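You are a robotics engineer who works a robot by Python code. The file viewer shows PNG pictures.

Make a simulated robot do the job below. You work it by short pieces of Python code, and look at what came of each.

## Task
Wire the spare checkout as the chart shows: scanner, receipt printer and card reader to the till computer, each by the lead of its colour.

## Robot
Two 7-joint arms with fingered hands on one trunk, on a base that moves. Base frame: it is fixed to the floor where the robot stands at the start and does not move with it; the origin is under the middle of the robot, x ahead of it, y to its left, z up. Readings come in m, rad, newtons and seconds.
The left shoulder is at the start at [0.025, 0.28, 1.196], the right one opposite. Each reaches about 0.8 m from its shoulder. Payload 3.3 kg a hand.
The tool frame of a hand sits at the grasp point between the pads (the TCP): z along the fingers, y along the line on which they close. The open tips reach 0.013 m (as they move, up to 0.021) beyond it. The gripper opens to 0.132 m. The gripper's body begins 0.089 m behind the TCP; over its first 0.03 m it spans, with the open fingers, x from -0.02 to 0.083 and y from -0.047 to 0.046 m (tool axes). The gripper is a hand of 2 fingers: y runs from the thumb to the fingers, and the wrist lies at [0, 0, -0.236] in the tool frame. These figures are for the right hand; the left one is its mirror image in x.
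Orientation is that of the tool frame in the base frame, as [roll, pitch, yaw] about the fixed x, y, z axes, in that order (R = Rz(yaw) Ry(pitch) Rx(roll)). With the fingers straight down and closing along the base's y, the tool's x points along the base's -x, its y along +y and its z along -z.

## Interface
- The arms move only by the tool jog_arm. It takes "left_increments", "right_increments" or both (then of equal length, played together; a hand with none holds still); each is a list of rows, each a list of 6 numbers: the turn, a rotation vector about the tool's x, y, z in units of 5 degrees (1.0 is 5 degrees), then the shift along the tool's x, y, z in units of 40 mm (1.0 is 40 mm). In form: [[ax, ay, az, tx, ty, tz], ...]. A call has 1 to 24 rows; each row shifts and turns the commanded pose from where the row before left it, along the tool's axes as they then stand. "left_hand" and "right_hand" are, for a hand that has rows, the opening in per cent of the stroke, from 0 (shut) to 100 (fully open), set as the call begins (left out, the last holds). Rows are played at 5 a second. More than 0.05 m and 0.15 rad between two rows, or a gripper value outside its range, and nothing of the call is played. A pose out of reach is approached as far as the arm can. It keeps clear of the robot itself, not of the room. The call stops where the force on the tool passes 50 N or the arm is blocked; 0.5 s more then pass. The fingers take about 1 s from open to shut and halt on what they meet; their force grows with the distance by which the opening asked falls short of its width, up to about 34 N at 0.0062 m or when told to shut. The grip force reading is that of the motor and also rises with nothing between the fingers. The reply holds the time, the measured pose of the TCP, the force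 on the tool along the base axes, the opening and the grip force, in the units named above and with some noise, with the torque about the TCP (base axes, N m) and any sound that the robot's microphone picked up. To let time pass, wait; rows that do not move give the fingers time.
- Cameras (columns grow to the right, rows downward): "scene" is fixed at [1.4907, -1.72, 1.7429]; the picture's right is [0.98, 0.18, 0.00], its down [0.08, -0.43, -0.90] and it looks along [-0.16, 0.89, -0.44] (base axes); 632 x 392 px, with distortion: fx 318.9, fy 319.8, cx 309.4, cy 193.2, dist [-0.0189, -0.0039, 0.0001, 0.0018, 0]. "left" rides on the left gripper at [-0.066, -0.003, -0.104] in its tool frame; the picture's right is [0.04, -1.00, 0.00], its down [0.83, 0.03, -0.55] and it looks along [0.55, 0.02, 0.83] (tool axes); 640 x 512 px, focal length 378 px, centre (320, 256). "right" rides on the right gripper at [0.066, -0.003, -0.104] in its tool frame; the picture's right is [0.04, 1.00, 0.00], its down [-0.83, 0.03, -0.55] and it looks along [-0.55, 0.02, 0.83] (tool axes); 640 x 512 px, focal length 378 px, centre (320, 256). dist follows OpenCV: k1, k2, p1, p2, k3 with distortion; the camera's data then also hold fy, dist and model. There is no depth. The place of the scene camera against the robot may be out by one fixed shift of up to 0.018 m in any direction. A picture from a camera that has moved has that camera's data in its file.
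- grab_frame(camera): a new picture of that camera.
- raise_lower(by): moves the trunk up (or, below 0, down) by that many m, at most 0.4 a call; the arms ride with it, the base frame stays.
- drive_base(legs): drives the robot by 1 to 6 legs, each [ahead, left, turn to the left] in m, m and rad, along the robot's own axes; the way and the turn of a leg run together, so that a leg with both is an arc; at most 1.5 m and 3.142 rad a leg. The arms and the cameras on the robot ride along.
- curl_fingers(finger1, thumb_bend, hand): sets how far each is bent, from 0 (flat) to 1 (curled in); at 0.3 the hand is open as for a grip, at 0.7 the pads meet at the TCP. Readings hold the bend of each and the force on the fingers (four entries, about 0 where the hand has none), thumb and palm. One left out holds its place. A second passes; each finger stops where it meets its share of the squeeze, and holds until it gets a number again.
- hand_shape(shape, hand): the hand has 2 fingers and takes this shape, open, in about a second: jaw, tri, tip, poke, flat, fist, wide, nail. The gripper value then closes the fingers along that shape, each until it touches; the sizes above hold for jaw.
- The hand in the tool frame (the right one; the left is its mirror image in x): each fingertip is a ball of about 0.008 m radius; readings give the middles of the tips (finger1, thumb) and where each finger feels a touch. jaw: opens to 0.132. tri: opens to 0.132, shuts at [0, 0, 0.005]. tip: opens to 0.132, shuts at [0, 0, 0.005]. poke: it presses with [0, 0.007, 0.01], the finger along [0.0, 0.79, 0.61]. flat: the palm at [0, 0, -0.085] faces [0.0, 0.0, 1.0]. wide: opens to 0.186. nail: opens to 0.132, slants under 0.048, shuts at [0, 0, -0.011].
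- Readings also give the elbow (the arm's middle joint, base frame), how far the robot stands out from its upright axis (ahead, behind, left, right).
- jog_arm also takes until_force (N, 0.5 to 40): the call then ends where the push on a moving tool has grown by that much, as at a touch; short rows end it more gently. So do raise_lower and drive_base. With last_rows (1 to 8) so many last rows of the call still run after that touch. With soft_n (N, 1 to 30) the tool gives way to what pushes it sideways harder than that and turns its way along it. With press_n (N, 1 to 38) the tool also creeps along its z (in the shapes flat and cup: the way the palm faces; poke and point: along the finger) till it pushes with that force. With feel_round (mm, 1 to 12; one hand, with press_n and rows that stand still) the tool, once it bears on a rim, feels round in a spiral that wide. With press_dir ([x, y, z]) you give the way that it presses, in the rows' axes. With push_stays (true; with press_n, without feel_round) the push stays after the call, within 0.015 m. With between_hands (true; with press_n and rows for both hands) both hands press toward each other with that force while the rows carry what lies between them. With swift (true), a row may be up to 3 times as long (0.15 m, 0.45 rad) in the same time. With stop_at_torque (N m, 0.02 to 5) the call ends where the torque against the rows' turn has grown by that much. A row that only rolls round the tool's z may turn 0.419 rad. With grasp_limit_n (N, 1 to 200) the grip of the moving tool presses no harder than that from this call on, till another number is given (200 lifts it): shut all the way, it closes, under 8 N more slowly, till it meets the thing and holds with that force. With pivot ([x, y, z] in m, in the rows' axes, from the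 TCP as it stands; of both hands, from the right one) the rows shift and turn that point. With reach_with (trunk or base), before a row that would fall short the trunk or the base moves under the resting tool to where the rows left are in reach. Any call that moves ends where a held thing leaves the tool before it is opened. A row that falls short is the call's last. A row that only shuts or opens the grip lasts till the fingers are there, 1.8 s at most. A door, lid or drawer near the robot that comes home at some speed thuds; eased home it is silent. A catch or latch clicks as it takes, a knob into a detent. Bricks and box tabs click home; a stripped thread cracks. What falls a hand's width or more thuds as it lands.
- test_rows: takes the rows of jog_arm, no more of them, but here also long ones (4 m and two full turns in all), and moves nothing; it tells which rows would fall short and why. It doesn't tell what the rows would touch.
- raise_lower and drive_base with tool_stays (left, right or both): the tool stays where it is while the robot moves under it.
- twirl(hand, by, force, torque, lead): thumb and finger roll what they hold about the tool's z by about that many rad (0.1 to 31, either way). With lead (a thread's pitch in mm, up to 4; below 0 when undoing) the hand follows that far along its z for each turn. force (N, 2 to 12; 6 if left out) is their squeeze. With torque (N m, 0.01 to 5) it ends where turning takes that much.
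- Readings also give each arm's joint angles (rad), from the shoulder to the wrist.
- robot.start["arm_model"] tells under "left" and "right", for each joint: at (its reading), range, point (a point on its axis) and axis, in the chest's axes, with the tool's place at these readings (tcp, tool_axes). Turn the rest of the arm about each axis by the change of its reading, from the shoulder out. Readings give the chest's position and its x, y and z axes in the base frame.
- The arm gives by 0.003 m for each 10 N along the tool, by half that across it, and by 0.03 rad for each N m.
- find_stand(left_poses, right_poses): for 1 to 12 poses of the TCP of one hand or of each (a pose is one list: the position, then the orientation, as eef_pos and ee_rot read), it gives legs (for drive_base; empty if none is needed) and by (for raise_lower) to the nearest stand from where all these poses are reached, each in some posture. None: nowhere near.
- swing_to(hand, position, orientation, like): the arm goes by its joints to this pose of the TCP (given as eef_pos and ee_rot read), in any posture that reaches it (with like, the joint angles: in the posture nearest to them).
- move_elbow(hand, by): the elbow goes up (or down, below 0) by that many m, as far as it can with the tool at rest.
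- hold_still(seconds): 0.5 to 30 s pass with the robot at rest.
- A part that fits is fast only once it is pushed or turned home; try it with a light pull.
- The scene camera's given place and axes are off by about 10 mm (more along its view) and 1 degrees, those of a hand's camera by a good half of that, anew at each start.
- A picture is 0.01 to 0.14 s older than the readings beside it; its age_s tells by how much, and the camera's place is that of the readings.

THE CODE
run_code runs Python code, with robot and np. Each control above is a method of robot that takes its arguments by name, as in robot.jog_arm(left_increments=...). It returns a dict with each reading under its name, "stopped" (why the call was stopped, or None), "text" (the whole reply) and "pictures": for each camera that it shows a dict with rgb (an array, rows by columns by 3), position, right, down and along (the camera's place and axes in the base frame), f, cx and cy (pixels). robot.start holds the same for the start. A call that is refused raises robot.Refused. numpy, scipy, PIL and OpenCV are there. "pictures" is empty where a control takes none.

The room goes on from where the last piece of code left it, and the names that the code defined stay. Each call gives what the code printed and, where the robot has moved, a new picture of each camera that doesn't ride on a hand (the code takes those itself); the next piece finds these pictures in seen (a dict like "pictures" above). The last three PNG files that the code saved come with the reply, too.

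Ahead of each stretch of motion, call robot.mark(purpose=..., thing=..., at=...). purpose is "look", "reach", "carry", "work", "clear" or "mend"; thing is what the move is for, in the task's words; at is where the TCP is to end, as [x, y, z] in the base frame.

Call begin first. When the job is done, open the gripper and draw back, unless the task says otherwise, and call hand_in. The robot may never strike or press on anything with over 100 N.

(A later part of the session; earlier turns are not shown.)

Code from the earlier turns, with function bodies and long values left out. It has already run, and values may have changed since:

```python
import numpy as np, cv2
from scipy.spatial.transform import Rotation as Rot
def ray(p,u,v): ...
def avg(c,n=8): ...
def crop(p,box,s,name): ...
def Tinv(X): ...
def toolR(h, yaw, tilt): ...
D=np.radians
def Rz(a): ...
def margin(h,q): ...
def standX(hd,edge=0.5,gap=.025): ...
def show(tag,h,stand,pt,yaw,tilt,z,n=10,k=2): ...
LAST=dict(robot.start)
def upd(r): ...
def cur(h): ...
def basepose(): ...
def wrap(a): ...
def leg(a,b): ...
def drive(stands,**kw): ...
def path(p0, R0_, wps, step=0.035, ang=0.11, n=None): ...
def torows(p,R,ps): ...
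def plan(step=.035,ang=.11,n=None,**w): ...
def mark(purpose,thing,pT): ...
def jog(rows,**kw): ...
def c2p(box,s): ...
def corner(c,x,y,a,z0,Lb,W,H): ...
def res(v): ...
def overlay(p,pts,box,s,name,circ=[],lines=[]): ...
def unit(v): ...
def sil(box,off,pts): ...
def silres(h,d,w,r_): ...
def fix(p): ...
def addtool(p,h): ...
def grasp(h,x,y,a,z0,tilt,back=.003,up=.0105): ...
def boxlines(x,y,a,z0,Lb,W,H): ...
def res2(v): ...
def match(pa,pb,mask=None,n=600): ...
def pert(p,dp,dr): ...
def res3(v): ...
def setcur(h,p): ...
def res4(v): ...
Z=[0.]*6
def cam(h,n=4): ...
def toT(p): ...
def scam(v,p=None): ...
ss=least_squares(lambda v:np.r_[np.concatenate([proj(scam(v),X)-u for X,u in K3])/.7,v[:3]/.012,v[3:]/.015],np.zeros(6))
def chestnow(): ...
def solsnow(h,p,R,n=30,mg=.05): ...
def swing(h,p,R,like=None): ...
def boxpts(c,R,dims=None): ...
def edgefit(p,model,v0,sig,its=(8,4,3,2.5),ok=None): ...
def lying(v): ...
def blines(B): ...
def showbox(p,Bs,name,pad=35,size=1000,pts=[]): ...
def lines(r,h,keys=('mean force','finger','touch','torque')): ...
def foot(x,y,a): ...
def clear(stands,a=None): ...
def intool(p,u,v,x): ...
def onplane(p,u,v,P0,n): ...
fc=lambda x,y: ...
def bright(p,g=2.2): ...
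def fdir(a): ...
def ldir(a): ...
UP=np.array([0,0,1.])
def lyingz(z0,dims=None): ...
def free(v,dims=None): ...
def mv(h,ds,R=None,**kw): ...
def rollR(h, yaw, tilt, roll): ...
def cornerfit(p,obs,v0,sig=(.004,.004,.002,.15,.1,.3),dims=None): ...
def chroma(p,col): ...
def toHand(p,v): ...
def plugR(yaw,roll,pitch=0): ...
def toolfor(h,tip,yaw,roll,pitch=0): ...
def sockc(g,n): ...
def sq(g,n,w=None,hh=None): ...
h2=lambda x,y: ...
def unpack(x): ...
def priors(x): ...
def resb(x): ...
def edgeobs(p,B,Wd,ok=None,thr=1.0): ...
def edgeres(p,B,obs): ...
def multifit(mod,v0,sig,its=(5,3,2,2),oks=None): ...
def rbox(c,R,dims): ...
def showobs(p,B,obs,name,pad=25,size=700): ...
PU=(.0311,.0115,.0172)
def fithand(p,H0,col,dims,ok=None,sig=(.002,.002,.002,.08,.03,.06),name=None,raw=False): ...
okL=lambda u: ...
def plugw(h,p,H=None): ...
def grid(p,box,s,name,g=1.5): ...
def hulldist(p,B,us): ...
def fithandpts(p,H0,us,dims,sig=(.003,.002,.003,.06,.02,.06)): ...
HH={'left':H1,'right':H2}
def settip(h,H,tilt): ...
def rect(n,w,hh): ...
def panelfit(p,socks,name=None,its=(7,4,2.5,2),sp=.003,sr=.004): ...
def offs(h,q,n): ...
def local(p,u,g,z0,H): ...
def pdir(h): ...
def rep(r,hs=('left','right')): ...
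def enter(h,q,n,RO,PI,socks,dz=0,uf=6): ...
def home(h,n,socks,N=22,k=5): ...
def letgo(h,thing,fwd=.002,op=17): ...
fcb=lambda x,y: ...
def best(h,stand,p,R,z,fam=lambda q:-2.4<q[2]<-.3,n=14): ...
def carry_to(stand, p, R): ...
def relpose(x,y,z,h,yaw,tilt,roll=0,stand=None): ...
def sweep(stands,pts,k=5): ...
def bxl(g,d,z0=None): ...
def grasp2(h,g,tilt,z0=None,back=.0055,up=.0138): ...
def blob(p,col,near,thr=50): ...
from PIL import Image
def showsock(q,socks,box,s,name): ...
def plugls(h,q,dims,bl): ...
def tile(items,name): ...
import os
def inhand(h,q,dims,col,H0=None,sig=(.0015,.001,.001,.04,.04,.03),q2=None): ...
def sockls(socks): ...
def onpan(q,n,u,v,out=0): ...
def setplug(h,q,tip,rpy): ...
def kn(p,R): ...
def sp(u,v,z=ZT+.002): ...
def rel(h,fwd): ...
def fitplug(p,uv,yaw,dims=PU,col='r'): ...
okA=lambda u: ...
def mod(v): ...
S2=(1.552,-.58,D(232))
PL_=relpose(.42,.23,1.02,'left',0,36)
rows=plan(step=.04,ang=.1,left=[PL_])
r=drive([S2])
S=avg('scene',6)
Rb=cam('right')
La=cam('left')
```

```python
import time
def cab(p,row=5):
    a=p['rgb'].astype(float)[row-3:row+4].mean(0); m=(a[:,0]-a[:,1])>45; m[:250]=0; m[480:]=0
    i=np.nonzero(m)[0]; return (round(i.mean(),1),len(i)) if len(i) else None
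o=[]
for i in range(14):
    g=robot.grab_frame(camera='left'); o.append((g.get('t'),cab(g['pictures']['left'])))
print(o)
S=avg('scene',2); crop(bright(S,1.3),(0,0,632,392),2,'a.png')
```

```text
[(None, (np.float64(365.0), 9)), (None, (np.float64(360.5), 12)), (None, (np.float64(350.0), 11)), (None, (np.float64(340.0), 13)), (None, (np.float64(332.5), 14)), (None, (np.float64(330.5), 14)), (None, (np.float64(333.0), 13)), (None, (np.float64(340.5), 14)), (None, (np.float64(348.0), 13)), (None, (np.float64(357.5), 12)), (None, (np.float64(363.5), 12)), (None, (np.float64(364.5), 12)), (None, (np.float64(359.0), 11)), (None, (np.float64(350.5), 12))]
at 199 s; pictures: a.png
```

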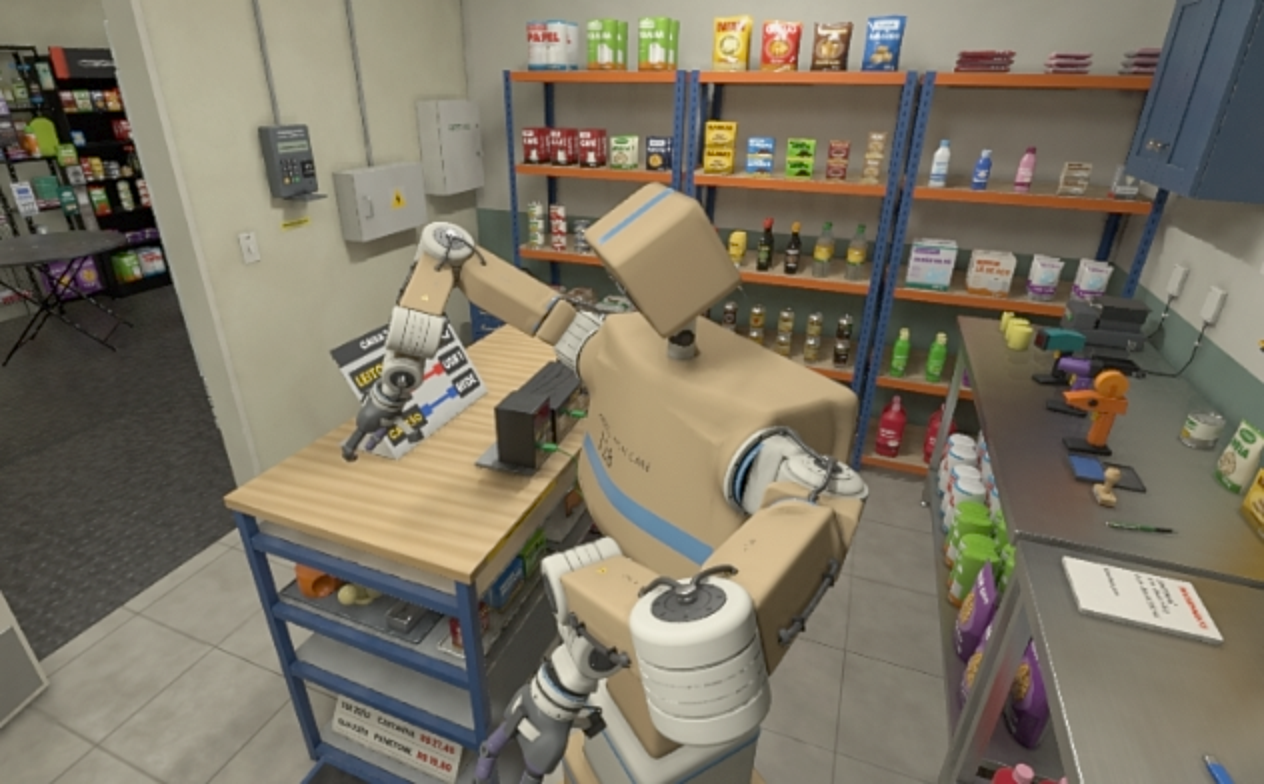

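```python
def upw(top=(.45,.16,1.97),tt=135):
    return [relpose(.43,.21,1.3,'left',0,45),relpose(.44,.19,1.55,'left',0,72),relpose(.445,.17,1.78,'left',0,105),relpose(*top,'left',0,tt)]
rows=plan(step=.047,ang=.12,left=upw()); print(len(rows['left_increments']))
print(robot.test_rows(**rows)['text'])
for top,tt in [((.45,.16,1.97),135),((.45,.16,2.0),145),((.48,.2,1.97),145)]:
    print(top,[(q.round(2),e.round(2),round(margin('left',q),2)) for q,e in solsnow('left',*relpose(*top,'left',0,tt),n=10)][:4])
```

```text
21
left hand would fall short: row 21 (row 21: the arm is stretched; short by 0.02 m and 0.052 rad; the last pose is in reach with the trunk moved by 0.1 m; with reach_with the robot looks for a place from which the rows are in reach)
left fingertips at the last pose, as now bent (base frame): [[1.172, -1.274, 1.974], [1.188, -1.291, 1.973]]
(0.45, 0.16, 1.97) []
(0.45, 0.16, 2.0) []
(0.48, 0.2, 1.97) []
at 203 s; pictures: scene
```

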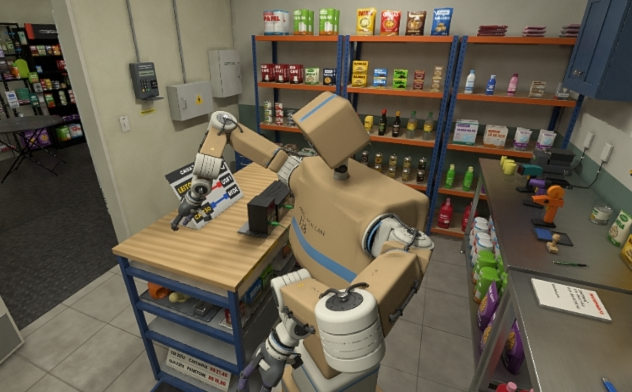

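```python
o=[]
for i in range(13):
    g=robot.grab_frame(camera='left'); o.append(cab(g['pictures']['left'])[0])
print(o, g.keys(), g['pictures']['left'].keys())
wl=[relpose(.43,.19,1.3,'left',-3,45),relpose(.43,.15,1.55,'left',-7,72),relpose(.43,.115,1.75,'left',-10,102),relpose(.43,.10,1.87,'left',-12,122)]
Aexp=relpose(.43,.10,.885,'left',0,0)[0]; print(Aexp)
def hangR(yaw,tilt=54): return toolR('right',yaw,D(tilt))
yw=basepose()[2]+D(35); Rg=hangR(yw)
preR=Aexp-Rg[:,2]*.11-fdir(yw)*.05
wr=[relpose(.38,-.25,1.12,'right',-20,42),(preR,Rg)]
print(preR,preR-Rg[:,2]*.236)
rows=plan(step=.047,ang=.12,left=wl,right=wr); print(len(rows['left_increments']))
print(robot.test_rows(**rows)['text'])
for q,e in solsnow('right',Aexp,Rg,n=14): print(q.round(2),e.round(2),round(margin('right',q),2))
```

```text
[np.float64(347.5), np.float64(340.5), np.float64(339.0), np.float64(339.0), np.float64(341.0), np.float64(345.0), np.float64(349.0), np.float64(353.5), np.float64(357.0), np.float64(357.5), np.float64(356.0), np.float64(352.0), np.float64(345.5)] dict_keys(['stopped', 'text', 'taken', 'pictures']) dict_keys(['position', 'right', 'down', 'along', 'f', 'cx', 'cy', 'age_s', 'rgb'])
[ 1.365 -0.98   0.885]
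[ 1.3717 -0.8411  0.9497] [ 1.3809 -0.6504  1.0884]
19
right hand would fall short: row 8, 9, 10, 11, 12, 13, 14, 15, 16, 17, 18, 19 (row 8: joint 3, 4 at its end (1 is at the shoulder); short by 0.018 m and 0.052 rad; another posture of the arm reaches the last pose; with reach_with the robot looks for a place from which the rows are in reach)
left fingertips at the last pose, as now bent (base frame): [[1.148, -1.214, 1.873], [1.16, -1.234, 1.873]]
right fingertips at the last pose, as now bent (base frame): [[1.207, -1.093, 0.946], [1.168, -1.083, 0.946]]
[ 1.39 -0.32 -2.52  1.36 -0.16 -0.85  0.92] [ 1.24 -0.7   1.24] 0.05
[ 1.24 -0.15 -2.28  1.37 -0.05 -0.88  0.49] [ 1.21 -0.67  1.2 ] 0.25
[ 0.8   0.04 -1.71  1.36  0.18 -0.84 -0.42] [ 1.21 -0.6   1.11] 0.44
[ 0.24 -0.14 -0.96  1.36  0.27 -0.7  -1.44] [ 1.32 -0.53  1.04] 0.27
[ 0.05 -0.35 -0.61  1.36  0.22 -0.62 -1.9 ] [ 1.39 -0.52  1.05] 0.05
at 209 s; pictures: scene
```

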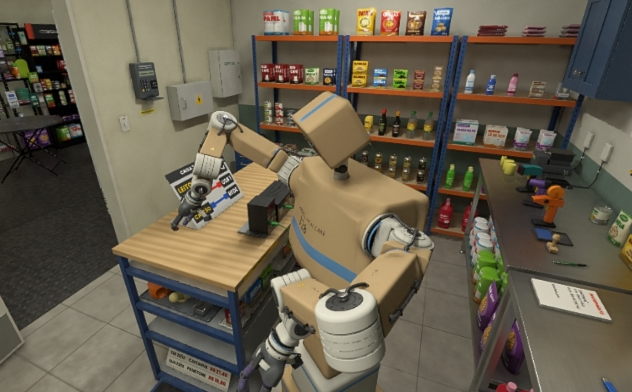

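```python
N=19; b=basepose(); p0=cur('left')[0]; r0=Rz(-b[2])@(p0-np.array([b[0],b[1],0])); print(r0)
tl=np.linspace(0,1,N+1)[1:]
pl=[relpose(r0[0]+(.455-r0[0])*t,r0[1]+(.08-r0[1])*t,r0[2]+(1.85-r0[2])*t,'left',-12*t,36+84*t**1.6) for t in tl]
Aexp=relpose(.455,.08,.865,'left',0,0)[0]; print(Aexp)
for yr in (45,55):
    yw=b[2]+D(yr); Rg=hangR(yw); preR=Aexp-Rg[:,2]*.12-fdir(yw)*.02
    wr=[relpose(.52,-.25,1.07,'right',-8,46),(preR,Rg)]
    pr=path(*cur('right'),wr,.047,.12,N)
    rows={'left_increments':torows(*cur('left'),pl),'right_increments':torows(*cur('right'),pr)}
    print([np.linalg.norm(np.array(v)[:,:3],axis=1).max()*D(5) for v in rows.values()],[np.linalg.norm(np.array(v)[:,3:],axis=1).max()*.04 for v in rows.values()])
    print(yr,preR,preR-Rg[:,2]*.236,robot.test_rows(**rows)['text'].split('\n')[0])
```

```text
[0.4122 0.2353 1.0185]
[ 1.3339 -0.9875  0.865 ]
[np.float64(0.12199420617106918), np.float64(0.0934785595150052)] [np.float64(0.04457684925225212), np.float64(0.03178738706738807)]
45 [ 1.3191 -0.8713  0.9355] [ 1.2951 -0.6819  1.0743] every row is in reach
[np.float64(0.12199420617106918), np.float64(0.10256979111429247)] [np.float64(0.04457684925225212), np.float64(0.027837824195229746)]
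55 [ 1.2992 -0.8757  0.9355] [ 1.2426 -0.6933  1.0743] every row is in reach
at 213 s; pictures: scene
```

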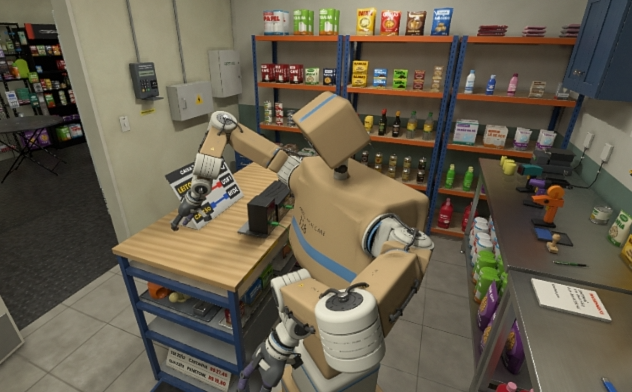

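```python
yw=b[2]+D(45); Rg=hangR(yw); preR=Aexp-Rg[:,2]*.12-fdir(yw)*.02
wr=[relpose(.52,-.25,1.07,'right',-8,46),(preR,Rg)]
rows={'left_increments':torows(*cur('left'),pl),'right_increments':torows(*cur('right'),path(*cur('right'),wr,.047,.12,N))}
mark('mend','red lead',preR)
r=jog(rows,right_hand=26)
ims=[robot.grab_frame(camera='right')['pictures']['right']['rgb'] for i in range(6)]
Image.fromarray(np.vstack([np.hstack(ims[:3]),np.hstack(ims[3:])])).save('a.png')
```

```text
t 217.4 stopped: None base [ 1.549 -0.579] -127.8 chest z 1.3125 out [0.48, 0.301, 0.362, 0.442]
  left [ 1.3357 -0.9914  1.8484] yaw -139.7 tilt 119.9 roll 0.1 F [ 0.4 -0.2 -0.5] w 0.0088 g 15.3 q [2.735, 0.159, -1.567, 1.026, -0.726, -0.518, 0.642] elb [ 1.7  -0.87  1.58]
  right [ 1.32   -0.8697  0.9367] yaw -82.9 tilt 54.1 roll -0.1 F [ 0.6  0.3 -0.2] w 0.0349 g 0.2 q [1.216, 0.403, -2.197, 2.007, 0.326, -0.899, -0.234] elb [ 1.09 -0.57  1.2 ]
at 218 s; pictures: scene, a.png
```

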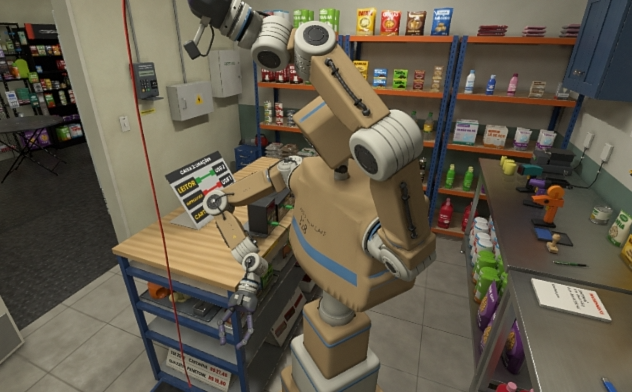

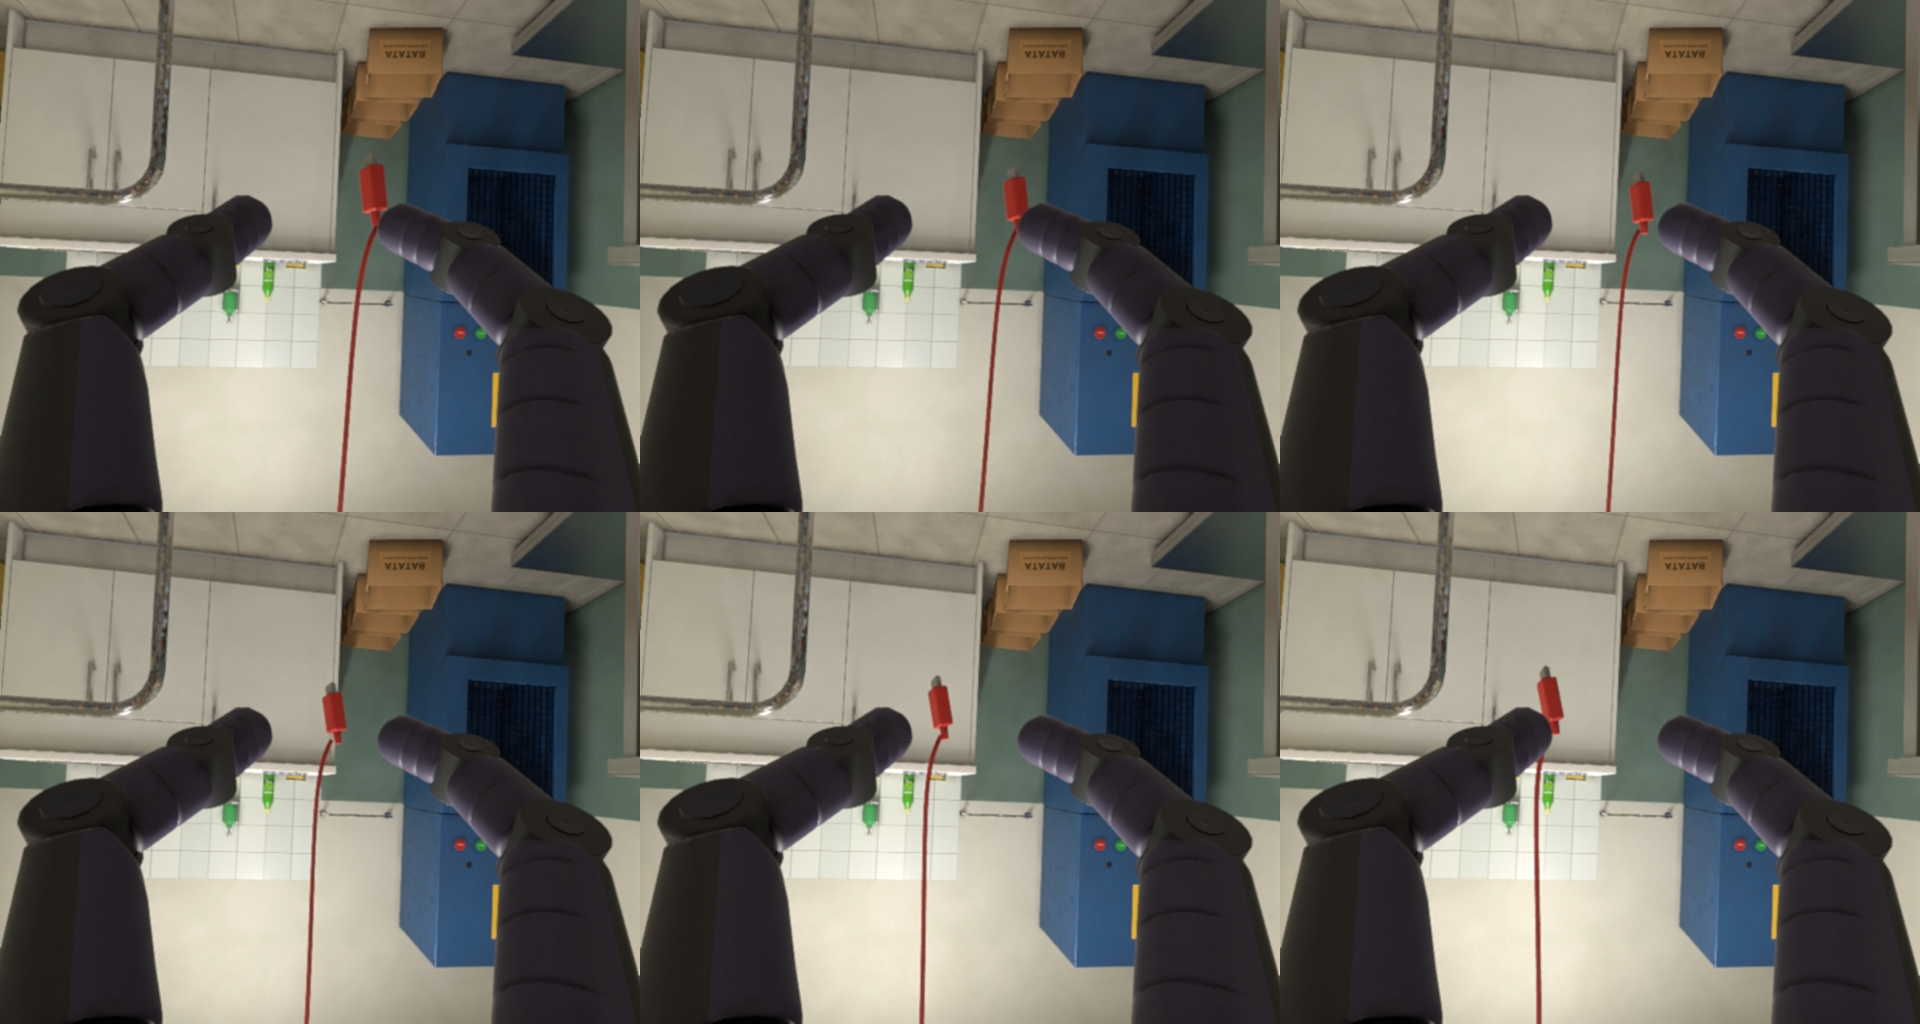

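```python
def redblob(rgb,box=(200,60,460,330)):
    a=rgb.astype(float); m=((a[...,0]-a[...,1])>60).astype(np.uint8); mm=np.zeros_like(m); mm[box[1]:box[3],box[0]:box[2]]=1
    m=cv2.morphologyEx(m*mm,cv2.MORPH_OPEN,np.ones((11,11),np.uint8)); ys,xs=np.nonzero(m)
    return (round(xs.mean(),1),round(ys.mean(),1),len(xs)) if len(xs) else None
def watch(n=12,c='right'):
    ps=[robot.grab_frame(camera=c)['pictures'][c] for i in range(n)]; o=np.array([redblob(p['rgb']) or (np.nan,)*3 for p in ps]); print('x',o[:,0],'y',o[:,1],'area',o[:,2].min(),o[:,2].max()); return ps
r=upd(robot.hold_still(seconds=30)); print(r.get('heard'))
ps=watch()
```

```text
None
x [313.2 313.1 313.  313.  313.1 313.1 313.1 313.  313.1 313.1 313.1 313.2] y [183.8 183.8 183.9 184.  183.8 183.8 183.8 184.  183.8 183.8 183.8 183.8] area 912.0 957.0
at 252 s; pictures: scene
```

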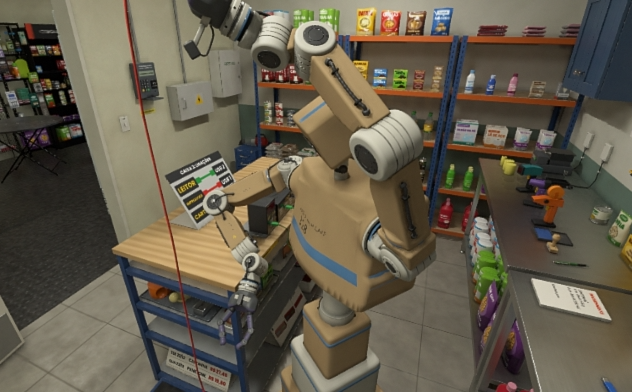

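```python
Rb=cam('right',8); S=avg('scene',6); sc=scam(ss.x,S)
crop(bright(Rb,1.2),(270,130,360,260),8,'a.png'); crop(S,(170,330,240,392),10,'b.png')
# cable plane from the scene camera
a=S['rgb'].astype(float); pts=[]
for v in (40,120,200,290,385):
    row=(a[v-1:v+2,:,0]-a[v-1:v+2,:,1]).mean(0); u0=int(125+v/392*77); w=row[u0-8:u0+9]; w=np.clip(w-np.median(w)-8,0,None); pts.append(((w*np.arange(u0-8,u0+9)).sum()/w.sum(),v))
print(np.round(pts,1))
o,d1=ray(sc,*pts[1]); _,d2=ray(sc,*pts[-1]); nrm=unit(np.cross(d1,d2)); print(nrm)
for uv in [(313.1,183.9),(308,260),(307,300),(311,400),(316,500)]: print(uv,onplane(Rb,*uv,o,nrm).round(4))
t,R=cur('left'); print('left tail',t+R@HH['left'][0]-(R@toolR('left',0,D(36)).T)[:,0]*.03)
a=Rb['rgb'].astype(float)
for v in (260,300,400,500):
    row=(a[v-1:v+2,:,0]-a[v-1:v+2,:,1]).mean(0)[280:350]; w=np.clip(row-25,0,None); u=(w*np.arange(280,350)).sum()/w.sum(); print(v,u.round(1),onplane(Rb,u,v,o,nrm).round(4))
```

```text
[[129.6  40. ]
 [143.7 120. ]
 [162.2 200. ]
 [180.9 290. ]
 [201.4 385. ]]
[-0.6516 -0.7586  0.0054]
(313.1, 183.9) [ 1.3359 -1.039   0.8842]
(308, 260) [ 1.3345 -1.0373  0.9432]
(307, 300) [ 1.3351 -1.0377  0.9738]
(311, 400) [ 1.3425 -1.0434  1.0513]
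(316, 500) [ 1.3509 -1.0501  1.1316]
left tail [ 1.3336 -0.9936  1.8237]
260 304.3 [ 1.3313 -1.0346  0.9434]
300 300.3 [ 1.3295 -1.0328  0.9735]
400 297.1 [ 1.3306 -1.0332  1.0477]
500 294.5 [ 1.3322 -1.0341  1.1211]
at 252 s; pictures: a.png, b.png
```

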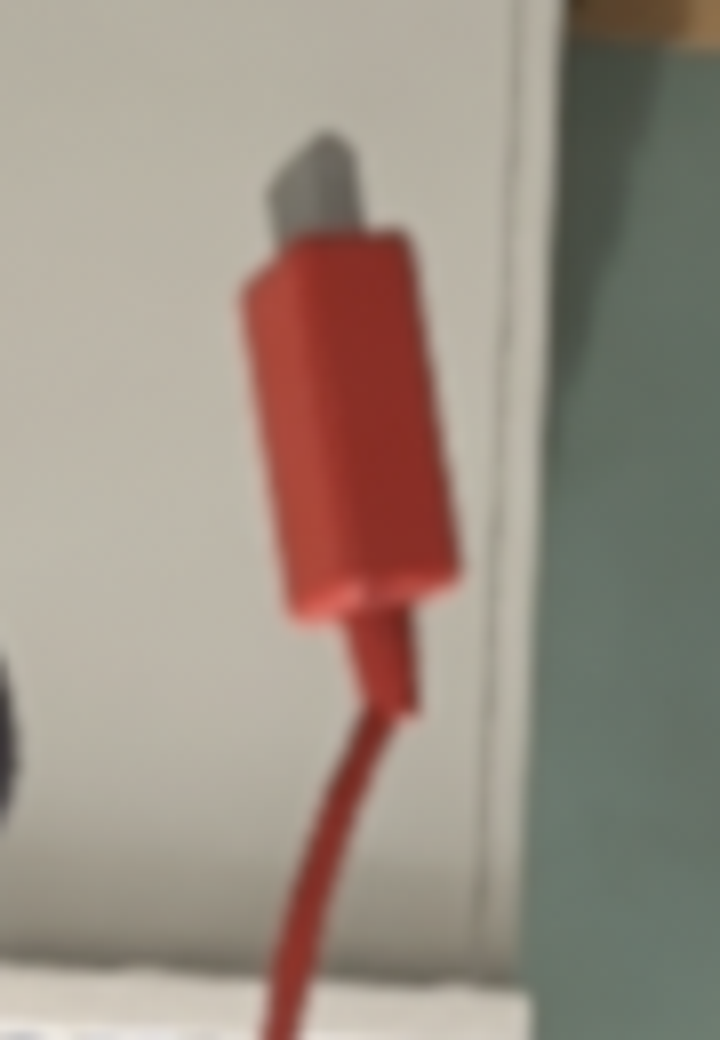

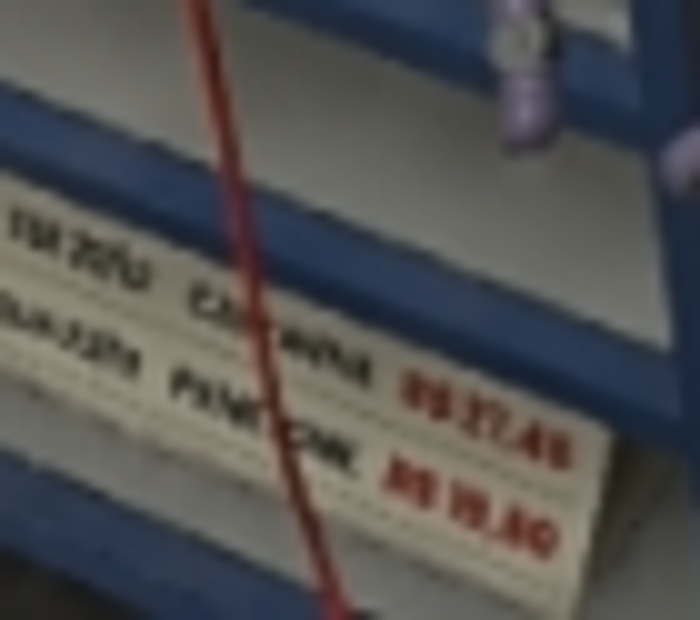

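```python
def hangpose(v):  # v: centre, azimuth of the wide axis, two leans
    f=fdir(v[3]); R0=np.array([-UP,np.cross(f,-UP),f]).T
    return np.array(v[:3]),R0@Rot.from_rotvec([0,v[4],v[5]]).as_matrix()
def hmod(ps):
    def mod(v):
        c,R=hangpose(v); return [(pc,rbox(c,R,PU)) for pc in ps]
    return mod
def hls(v):
    c,R=hangpose(v); return blines(boxpts(c,R,PU))+blines(boxpts(c+R[:,0]*(.0155+.006),R,(.012,.0045,.012)))
pcR=chroma(Rb,'r'); o_,d_=ray(Rb,313.1,183.9); res=[]
for az in (-25,25):
  for ly in (-.2,0,.2):
    for lz in (-.15,.15):
        v,O,s=multifit(hmod([pcR]),[*(o_+d_*.27),yw+D(az),ly,lz],[.02,.02,.02,.5,.3,.3],its=(6,4,2.5,2))
        res.append((np.mean(np.abs(s.fun[:-6])),len(s.fun),v))
res.sort(key=lambda a:a[0])
for e_,n_,v in res[:8]: print(round(e_,3),n_,v[:3].round(4),np.degrees([wrap(v[3]-yw),v[4],v[5]]).round(1))
tile([(Rb,(285,135,345,230),7,hls(v)) for _,_,v in res[:3]],'a.png'); os.remove('t.png')
```

```text
0.087 56 [ 1.3331 -1.0152  0.8894] [-14.9  -2.1 -11.1]
0.097 56 [ 1.3332 -1.0161  0.8891] [-15.2  -2.6 -10.9]
0.1 58 [ 1.3331 -1.0153  0.8894] [-15.1  -2.3 -11.1]
0.102 58 [ 1.3331 -1.0153  0.8893] [-15.   -2.5 -11. ]
0.114 59 [ 1.3332 -1.016   0.8892] [-15.1  -4.3 -10.5]
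0.14 52 [ 1.3332 -1.014   0.8893] [17.9  7.9 -9.4]
0.142 52 [ 1.3331 -1.0134  0.8894] [17.8  8.3 -9.2]
0.146 55 [ 1.3328 -1.0133  0.8897] [-14.6   0.2 -11.8]
at 252 s; pictures: a.png
```

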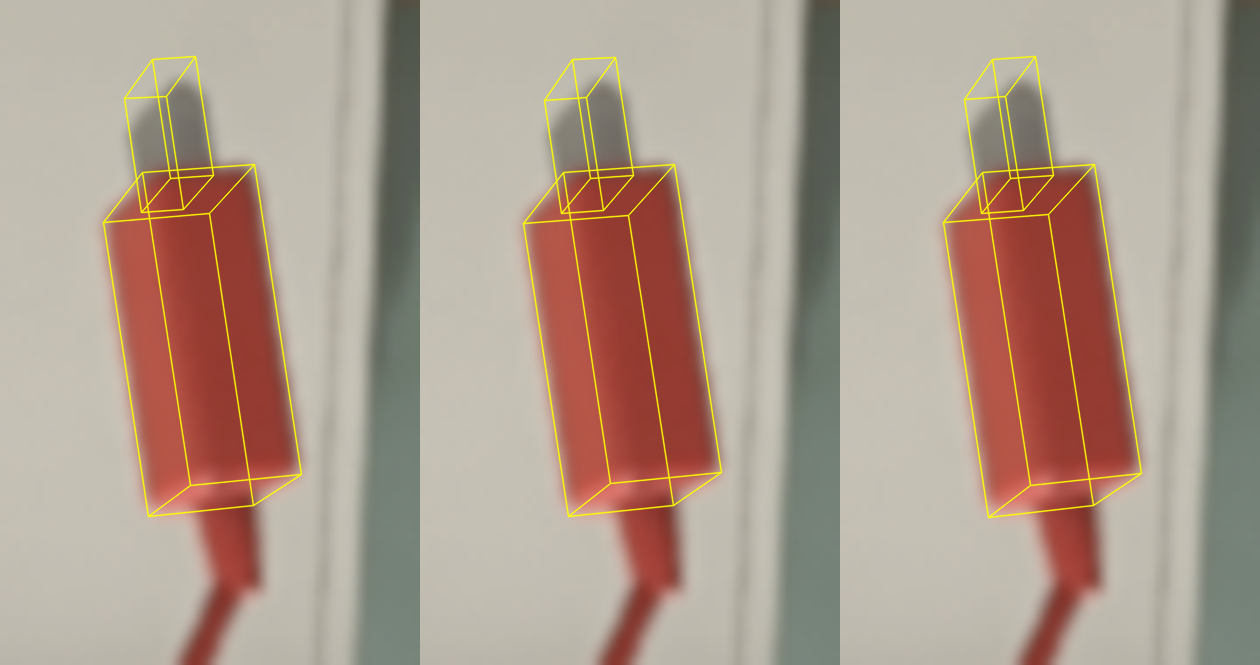

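```python
vA=res[0][2]; AL=D(38)
def airgrasp(v,al=AL,cin=(.0008,-.0003,.0052)):
    c,Rp=hangpose(v); z=Rp[:,0]*np.cos(al)+Rp[:,2]*np.sin(al); x=Rp[:,0]*np.sin(al)-Rp[:,2]*np.cos(al); R=np.array([x,np.cross(z,x),z]).T
    return c-R@np.array(cin),R
pG,RG=airgrasp(vA); print(pG,pG-RG[:,2]*.236,RG.round(2))
setcur('right',Rb)
pre2=(pG-RG[:,2]*.035+RG[:,0]*.012,RG)
print(robot.test_rows(**plan(step=.025,ang=.07,right=[pre2,(pG,RG)]))['text'].split('\n')[0])
print([(q.round(2),round(margin('right',q),2)) for q,e in solsnow('right',pG,RG,n=10)])
```

```text
[ 1.3346 -1.0126  0.8937] [ 1.3898 -0.8668  1.0709] [[-0.02  0.97 -0.23]
 [ 0.77 -0.14 -0.62]
 [-0.63 -0.19 -0.75]]
every row is in reach
[(array([ 1.25, -0.35, -1.98,  0.96, -0.72, -0.7 ,  0.59]), np.float64(0.05)), (array([ 1.06, -0.25, -1.66,  1.  , -0.6 , -0.91,  0.14]), np.float64(0.16)), (array([ 0.93, -0.2 , -1.49,  1.04, -0.43, -1.02, -0.19]), np.float64(0.2)), (array([ 0.87, -0.2 , -1.42,  1.06, -0.33, -1.05, -0.35]), np.float64(0.21)), (array([ 0.5 , -0.35, -1.01,  1.03,  0.47, -1.  , -1.54]), np.float64(0.05))]
at 252 s; pictures: scene
```

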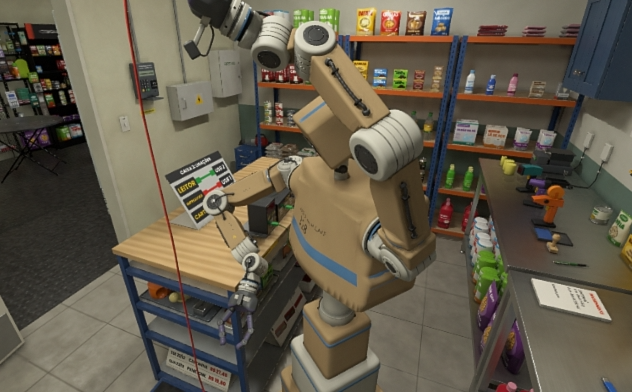

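```python
mark('reach','red lead',pG)
r=jog(plan(step=.02,ang=.06,right=[pre2]))
ps=watch(10)
Rb2=cam('right',4); pcR2=chroma(Rb2,'r')
v,O,s=multifit(hmod([pcR2]),vA,[.006,.006,.006,.2,.15,.1],its=(8,5,2.5,2)); print('pic2',v[:3].round(4),np.degrees([wrap(v[3]-yw),v[4],v[5]]).round(1),np.median(np.abs(s.fun)).round(2)); vA2=v
v,O,s=multifit(hmod([pcR,pcR2]),v,[.006,.006,.006,.2,.15,.1],its=(4,2.5,2)); print('both',v[:3].round(4),np.degrees([wrap(v[3]-yw),v[4],v[5]]).round(1),np.median(np.abs(s.fun)).round(2)); vA3=v
tile([(Rb2,(260,140,380,300),5,hls(vA2)),(Rb2,(260,140,380,300),5,hls(vA3))],'a.png'); os.remove('t.png')
```

```text
t 254.4 stopped: None base [ 1.549 -0.579] -127.8 chest z 1.3127 out [0.481, 0.301, 0.363, 0.339]
  right [ 1.3416 -0.9835  0.9107] yaw -98.0 tilt 41.2 roll -11.2 F [ 0.7 -0.2  0. ] w 0.0349 g 0.0 q [1.018, -0.148, -1.562, 1.255, -0.721, -1.094, 0.188] elb [ 1.23 -0.66  1.16]
x [315.  315.  315.    nan   nan   nan 315.    nan 315.  315.5] y [245.5 246.  245.5   nan   nan   nan 245.5   nan 245.5 246. ] area nan nan
pic2 [ 1.3324 -1.0146  0.8891] [-18.1  -2.  -11.6] 0.12
both [ 1.3327 -1.013   0.8899] [-17.3  -1.1 -11.6] 0.25
at 255 s; pictures: scene, a.png
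```

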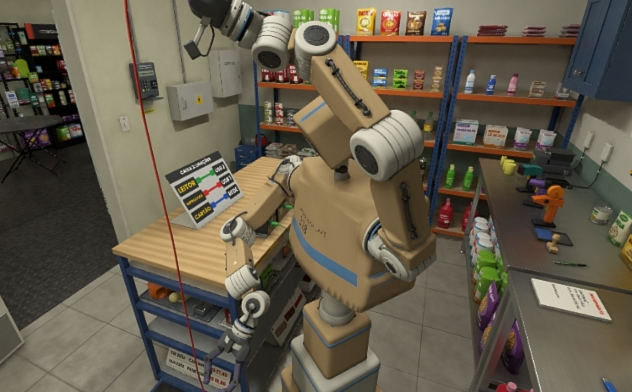

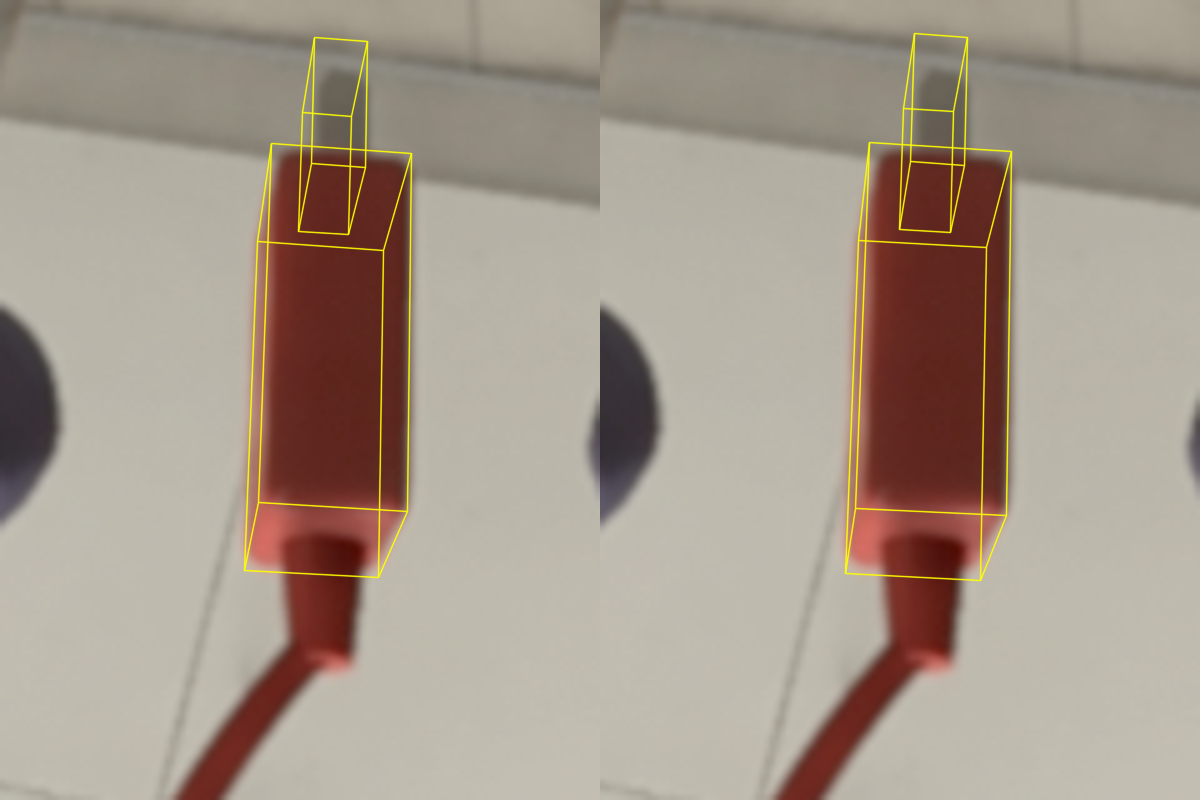

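```python
vA4=(vA2+vA3)/2; pG,RG=airgrasp(vA4); setcur('right',Rb2)
r=jog(plan(step=.012,ang=.05,right=[(pG,RG)]),right_hand=20); lines(r,'right',('touch',))
Rb3=cam('right',4); pcR3=chroma(Rb3,'r')
v,O,s=multifit(hmod([pcR3]),vA4,[.004,.004,.004,.1,.1,.05],its=(7,4,2.5,2)); print('pic3',v[:3].round(4),np.degrees([wrap(v[3]-yw),v[4],v[5]]).round(1),np.median(np.abs(s.fun)).round(2)); vA5=v
t,R=Rb3['tool']
for vv in (vA4,vA5): print('in hand',(R.T@(vv[:3]-t)).round(4))
tile([(Rb3,(240,120,400,340),4,hls(vA5))],'a.png'); os.remove('t.png')
```

```text
t 255.6 stopped: None base [ 1.549 -0.579] -127.8 chest z 1.3127 out [0.496, 0.301, 0.363, 0.342]
  right [ 1.3365 -1.0035  0.8978] yaw -99.9 tilt 41.2 roll -11.6 F [-0.   0.2  0.3] w 0.0244 g 0.0 q [1.028, -0.234, -1.602, 1.061, -0.632, -1.019, 0.138] elb [ 1.25 -0.67  1.17]
[]
pic3 [ 1.3265 -1.0228  0.886 ] [-19.1  -3.8 -11.9] 0.18
in hand [-0.0019 -0.0001  0.0136]
in hand [-0.0068 -0.0038  0.0232]
at 256 s; pictures: scene, a.png
```

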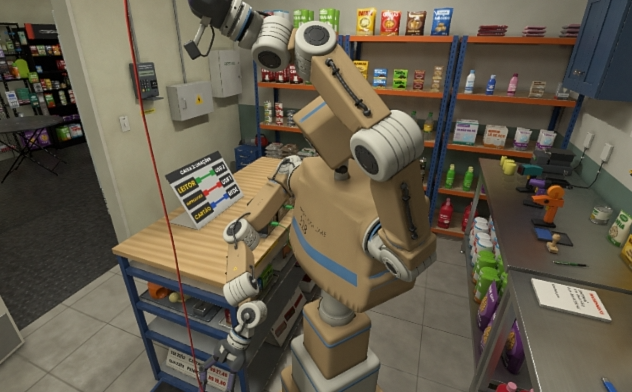

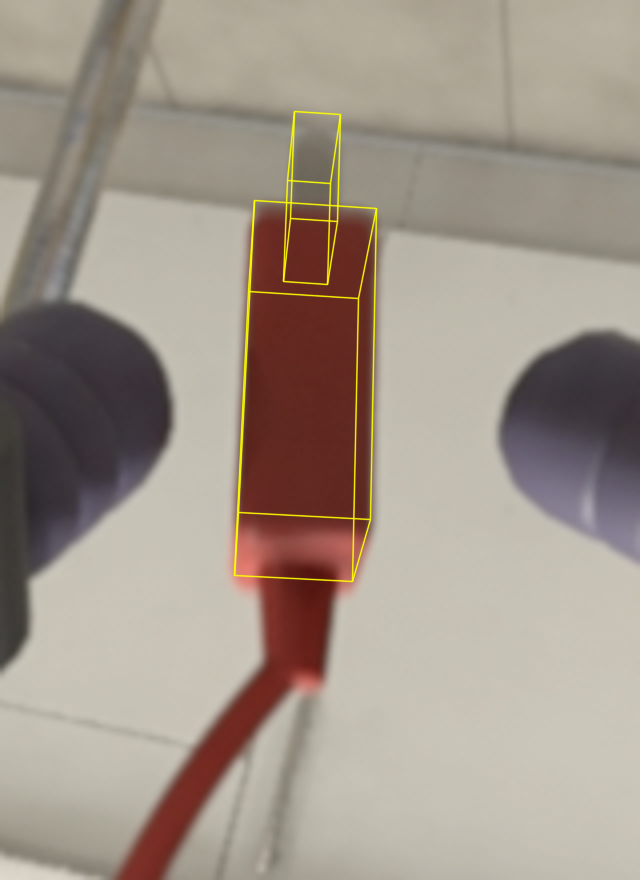

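```python
print(pG,cur('left')[0],LAST['chest position'],LAST['chest axes'])
def track(v0,n=12):
    out=[]; ps=[cam('right',1) for i in range(n)]; v=v0
    for p in ps:
        pc=chroma(p,'r'); m=cv2.morphologyEx((pc['rgb'][...,0]>60).astype(np.uint8),cv2.MORPH_OPEN,np.ones((21,21),np.uint8)); ys,xs=np.nonzero(m[100:380,200:440])
        o_,d_=ray(p,xs.mean()+200,ys.mean()+100); vi=np.array(v); vi[:3]=o_+d_*np.linalg.norm(v[:3]-o_)
        v,O,s=multifit(hmod([pc]),vi,[.006,.006,.006,.1,.1,.05],its=(7,4,2.5,2)); t,R=p['tool']
        print(t.round(4),v[:3].round(4),(R.T@(v[:3]-t)*1e3).round(1),np.median(np.abs(s.fun)).round(2)); out.append(v)
    return np.array(out),ps
V_,ps=track(vA5)
tile([(p,(240,120,400,340),2,hls(v)) for p,v in list(zip(ps,V_))[::2]],'a.png'); os.remove('t.png')
```

```text
[ 1.3342 -1.0114  0.8938] [ 1.3355 -0.9925  1.8479] [1.4137, -0.8643, 1.3127] [[-0.7523, -0.6588, -0.0085], [0.6588, -0.7523, -0.0007], [-0.0059, -0.0062, 1.0]]
[ 1.3362 -1.0043  0.8986] [ 1.3262 -1.023   0.8856] [-6.5 -3.9 23.7] 0.13
[ 1.3362 -1.0043  0.8986] [ 1.3266 -1.0226  0.8857] [-6.3 -3.7 23.3] 0.14
[ 1.3362 -1.0043  0.8986] [ 1.3267 -1.023   0.8855] [-6.4 -3.4 23.6] 0.16
[ 1.3362 -1.0043  0.8986] [ 1.3266 -1.0226  0.8857] [-6.3 -3.7 23.3] 0.13
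[ 1.3362 -1.0043  0.8986] [ 1.3266 -1.0223  0.8859] [-6.2 -3.7 23. ] 0.12
[ 1.3362 -1.0043  0.8986] [ 1.3266 -1.0232  0.8854] [-6.5 -3.4 23.9] 0.14
[ 1.3362 -1.0043  0.8986] [ 1.3266 -1.0225  0.8858] [-6.2 -3.7 23.2] 0.13
[ 1.3362 -1.0043  0.8986] [ 1.3266 -1.0232  0.8854] [-6.5 -3.4 23.8] 0.15
[ 1.3362 -1.0043  0.8986] [ 1.3266 -1.0226  0.8858] [-6.3 -3.7 23.2] 0.13
[ 1.3362 -1.0043  0.8986] [ 1.3262 -1.023   0.8856] [-6.5 -3.9 23.7] 0.13
[ 1.3362 -1.0043  0.8986] [ 1.3267 -1.0232  0.8854] [-6.5 -3.4 23.8] 0.14
[ 1.3362 -1.0043  0.8986] [ 1.3267 -1.0234  0.8853] [-6.6 -3.3 24.1] 0.12
at 256 s; pictures: a.png
```

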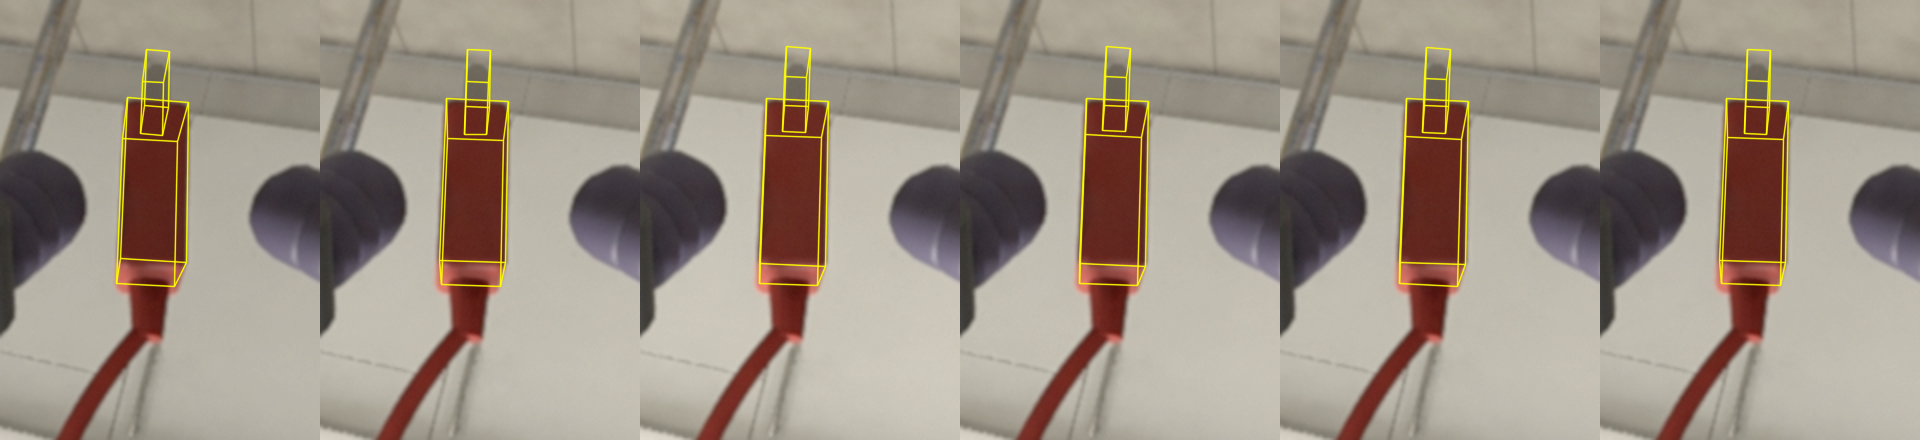

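```python
Rb3=cam('right',8)
def fitrgb(p,v0,sig=(.006,.006,.006,.1,.1,.05),its=(6,4,2.5,2)):
    v,O,s=multifit(hmod(p if isinstance(p,list) else [p]),v0,sig,its=its); q=p[-1] if isinstance(p,list) else p; t,R=q['tool']
    print(v[:3].round(4),np.degrees([wrap(v[3]-yw),v[4],v[5]]).round(1),'in hand',(R.T@(v[:3]-t)*1e3).round(1),len(s.fun),np.median(np.abs(s.fun)).round(2)); return v
v1=fitrgb(Rb,vA); v2=fitrgb(Rb2,vA2)
o_,d_=ray(Rb3,316.5,220); v3=fitrgb(Rb3,[*(o_+d_*.138),*vA2[3:]])
tile([(Rb2,(275,140,355,300),6,hls(v2)),(Rb3,(275,140,355,300),6,hls(v3)),(Rb3,(275,140,355,300),6,[])],'a.png'); os.remove('t.png')
```

```text
[ 1.3331 -1.0148  0.8891] [-18.1  -0.7 -11.8] in hand [-45.6  -6.  147. ] 61 0.02
[ 1.3327 -1.0137  0.8894] [-19.6  -3.  -11.5] in hand [-10.8   0.2  36.1] 97 0.12
[ 1.3285 -1.0154  0.8896] [-18.4  -3.  -11.9] in hand [-3.  -3.8 15.5] 108 0.12
at 256 s; pictures: a.png
```

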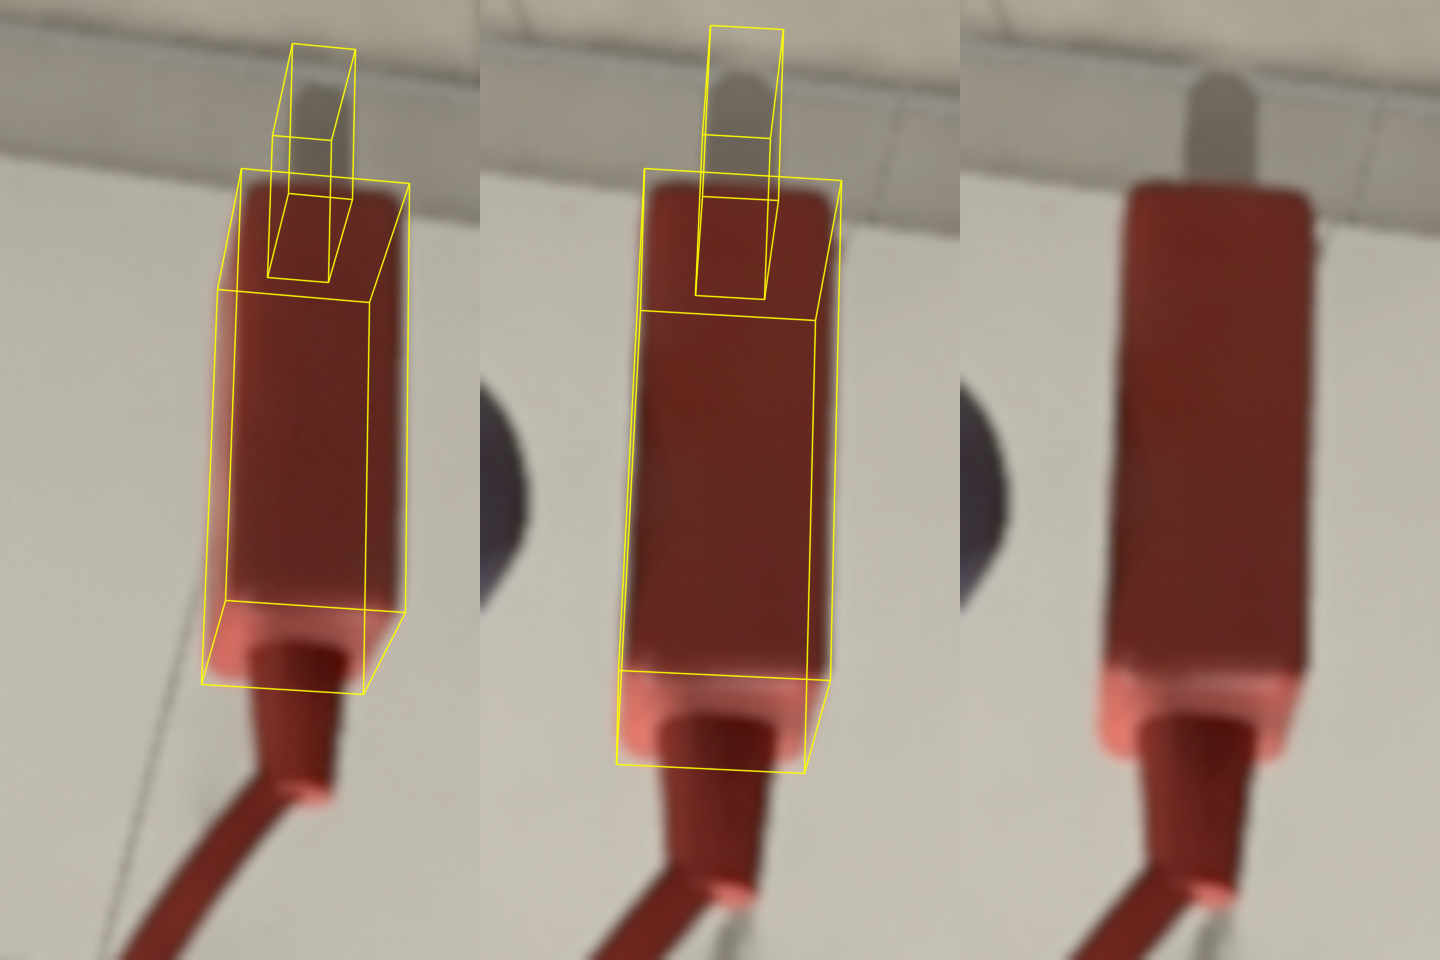

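```python
print(r['text'].split('\n')[-3:])
setcur('right',Rb3); pG,RG=airgrasp(v3); t,R=cur('right'); print(R.T@(pG-t))
print(robot.test_rows(right_increments=[Z])['text'])
print(robot.test_rows(**plan(step=.006,ang=.05,right=[(pG,RG)]))['text'])
print(Tinv(t),Tinv(t+R@np.array([0,.0165,.0055])))
```

```text
['stands out: [0.496, 0.301, 0.363, 0.342]', 'chest position: [1.4137, -0.8643, 1.3127]', 'chest axes: [[-0.7523, -0.6588, -0.0085], [0.6588, -0.7523, -0.0007], [-0.0059, -0.0062, 1.0]]']
[-0.0038 -0.0034  0.0103]
every row is in reach
right fingertips at the last pose, as now bent (base frame): [[1.141, -1.247, 0.89], [1.101, -1.233, 0.899]]
right hand would fall short: row 1, 2 (row 1: the arm would meet the robot's body; short by 0.003 m and 0.017 rad; the last pose is in reach with the trunk moved by -0.05 m; with reach_with the robot looks for a place from which the rows are in reach)
right fingertips at the last pose, as now bent (base frame): [[1.133, -1.255, 0.885], [1.094, -1.239, 0.894]]
[ 1.1224 -1.2387  0.8986] [ 1.1355 -1.2474  0.8911]
at 256 s; pictures: scene
```

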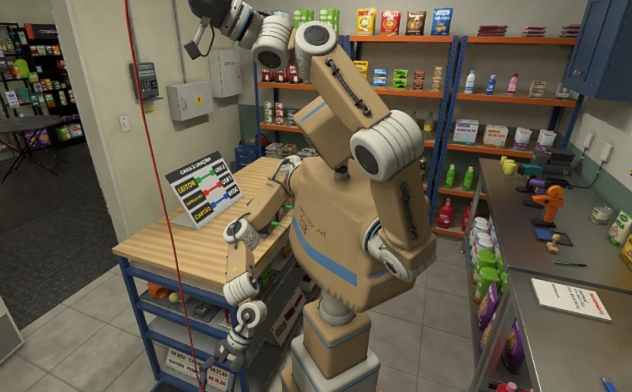

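```python
for al in (41,43,45,48):
    p_,R_=airgrasp(v3,D(al)); print(al,robot.test_rows(**plan(step=.004,ang=.04,right=[(p_,R_)]))['text'].split('\n')[0][:150])
    print('   +4mm',robot.test_rows(**plan(step=.004,ang=.04,right=[(p_,R_),(p_+R_[:,2]*.004,R_)]))['text'].split('\n')[0][:100])
```

```text
41 every row is in reach
   +4mm every row is in reach
43 every row is in reach
   +4mm every row is in reach
45 every row is in reach
   +4mm every row is in reach
48 every row is in reach
   +4mm every row is in reach
at 256 s; pictures: scene
```

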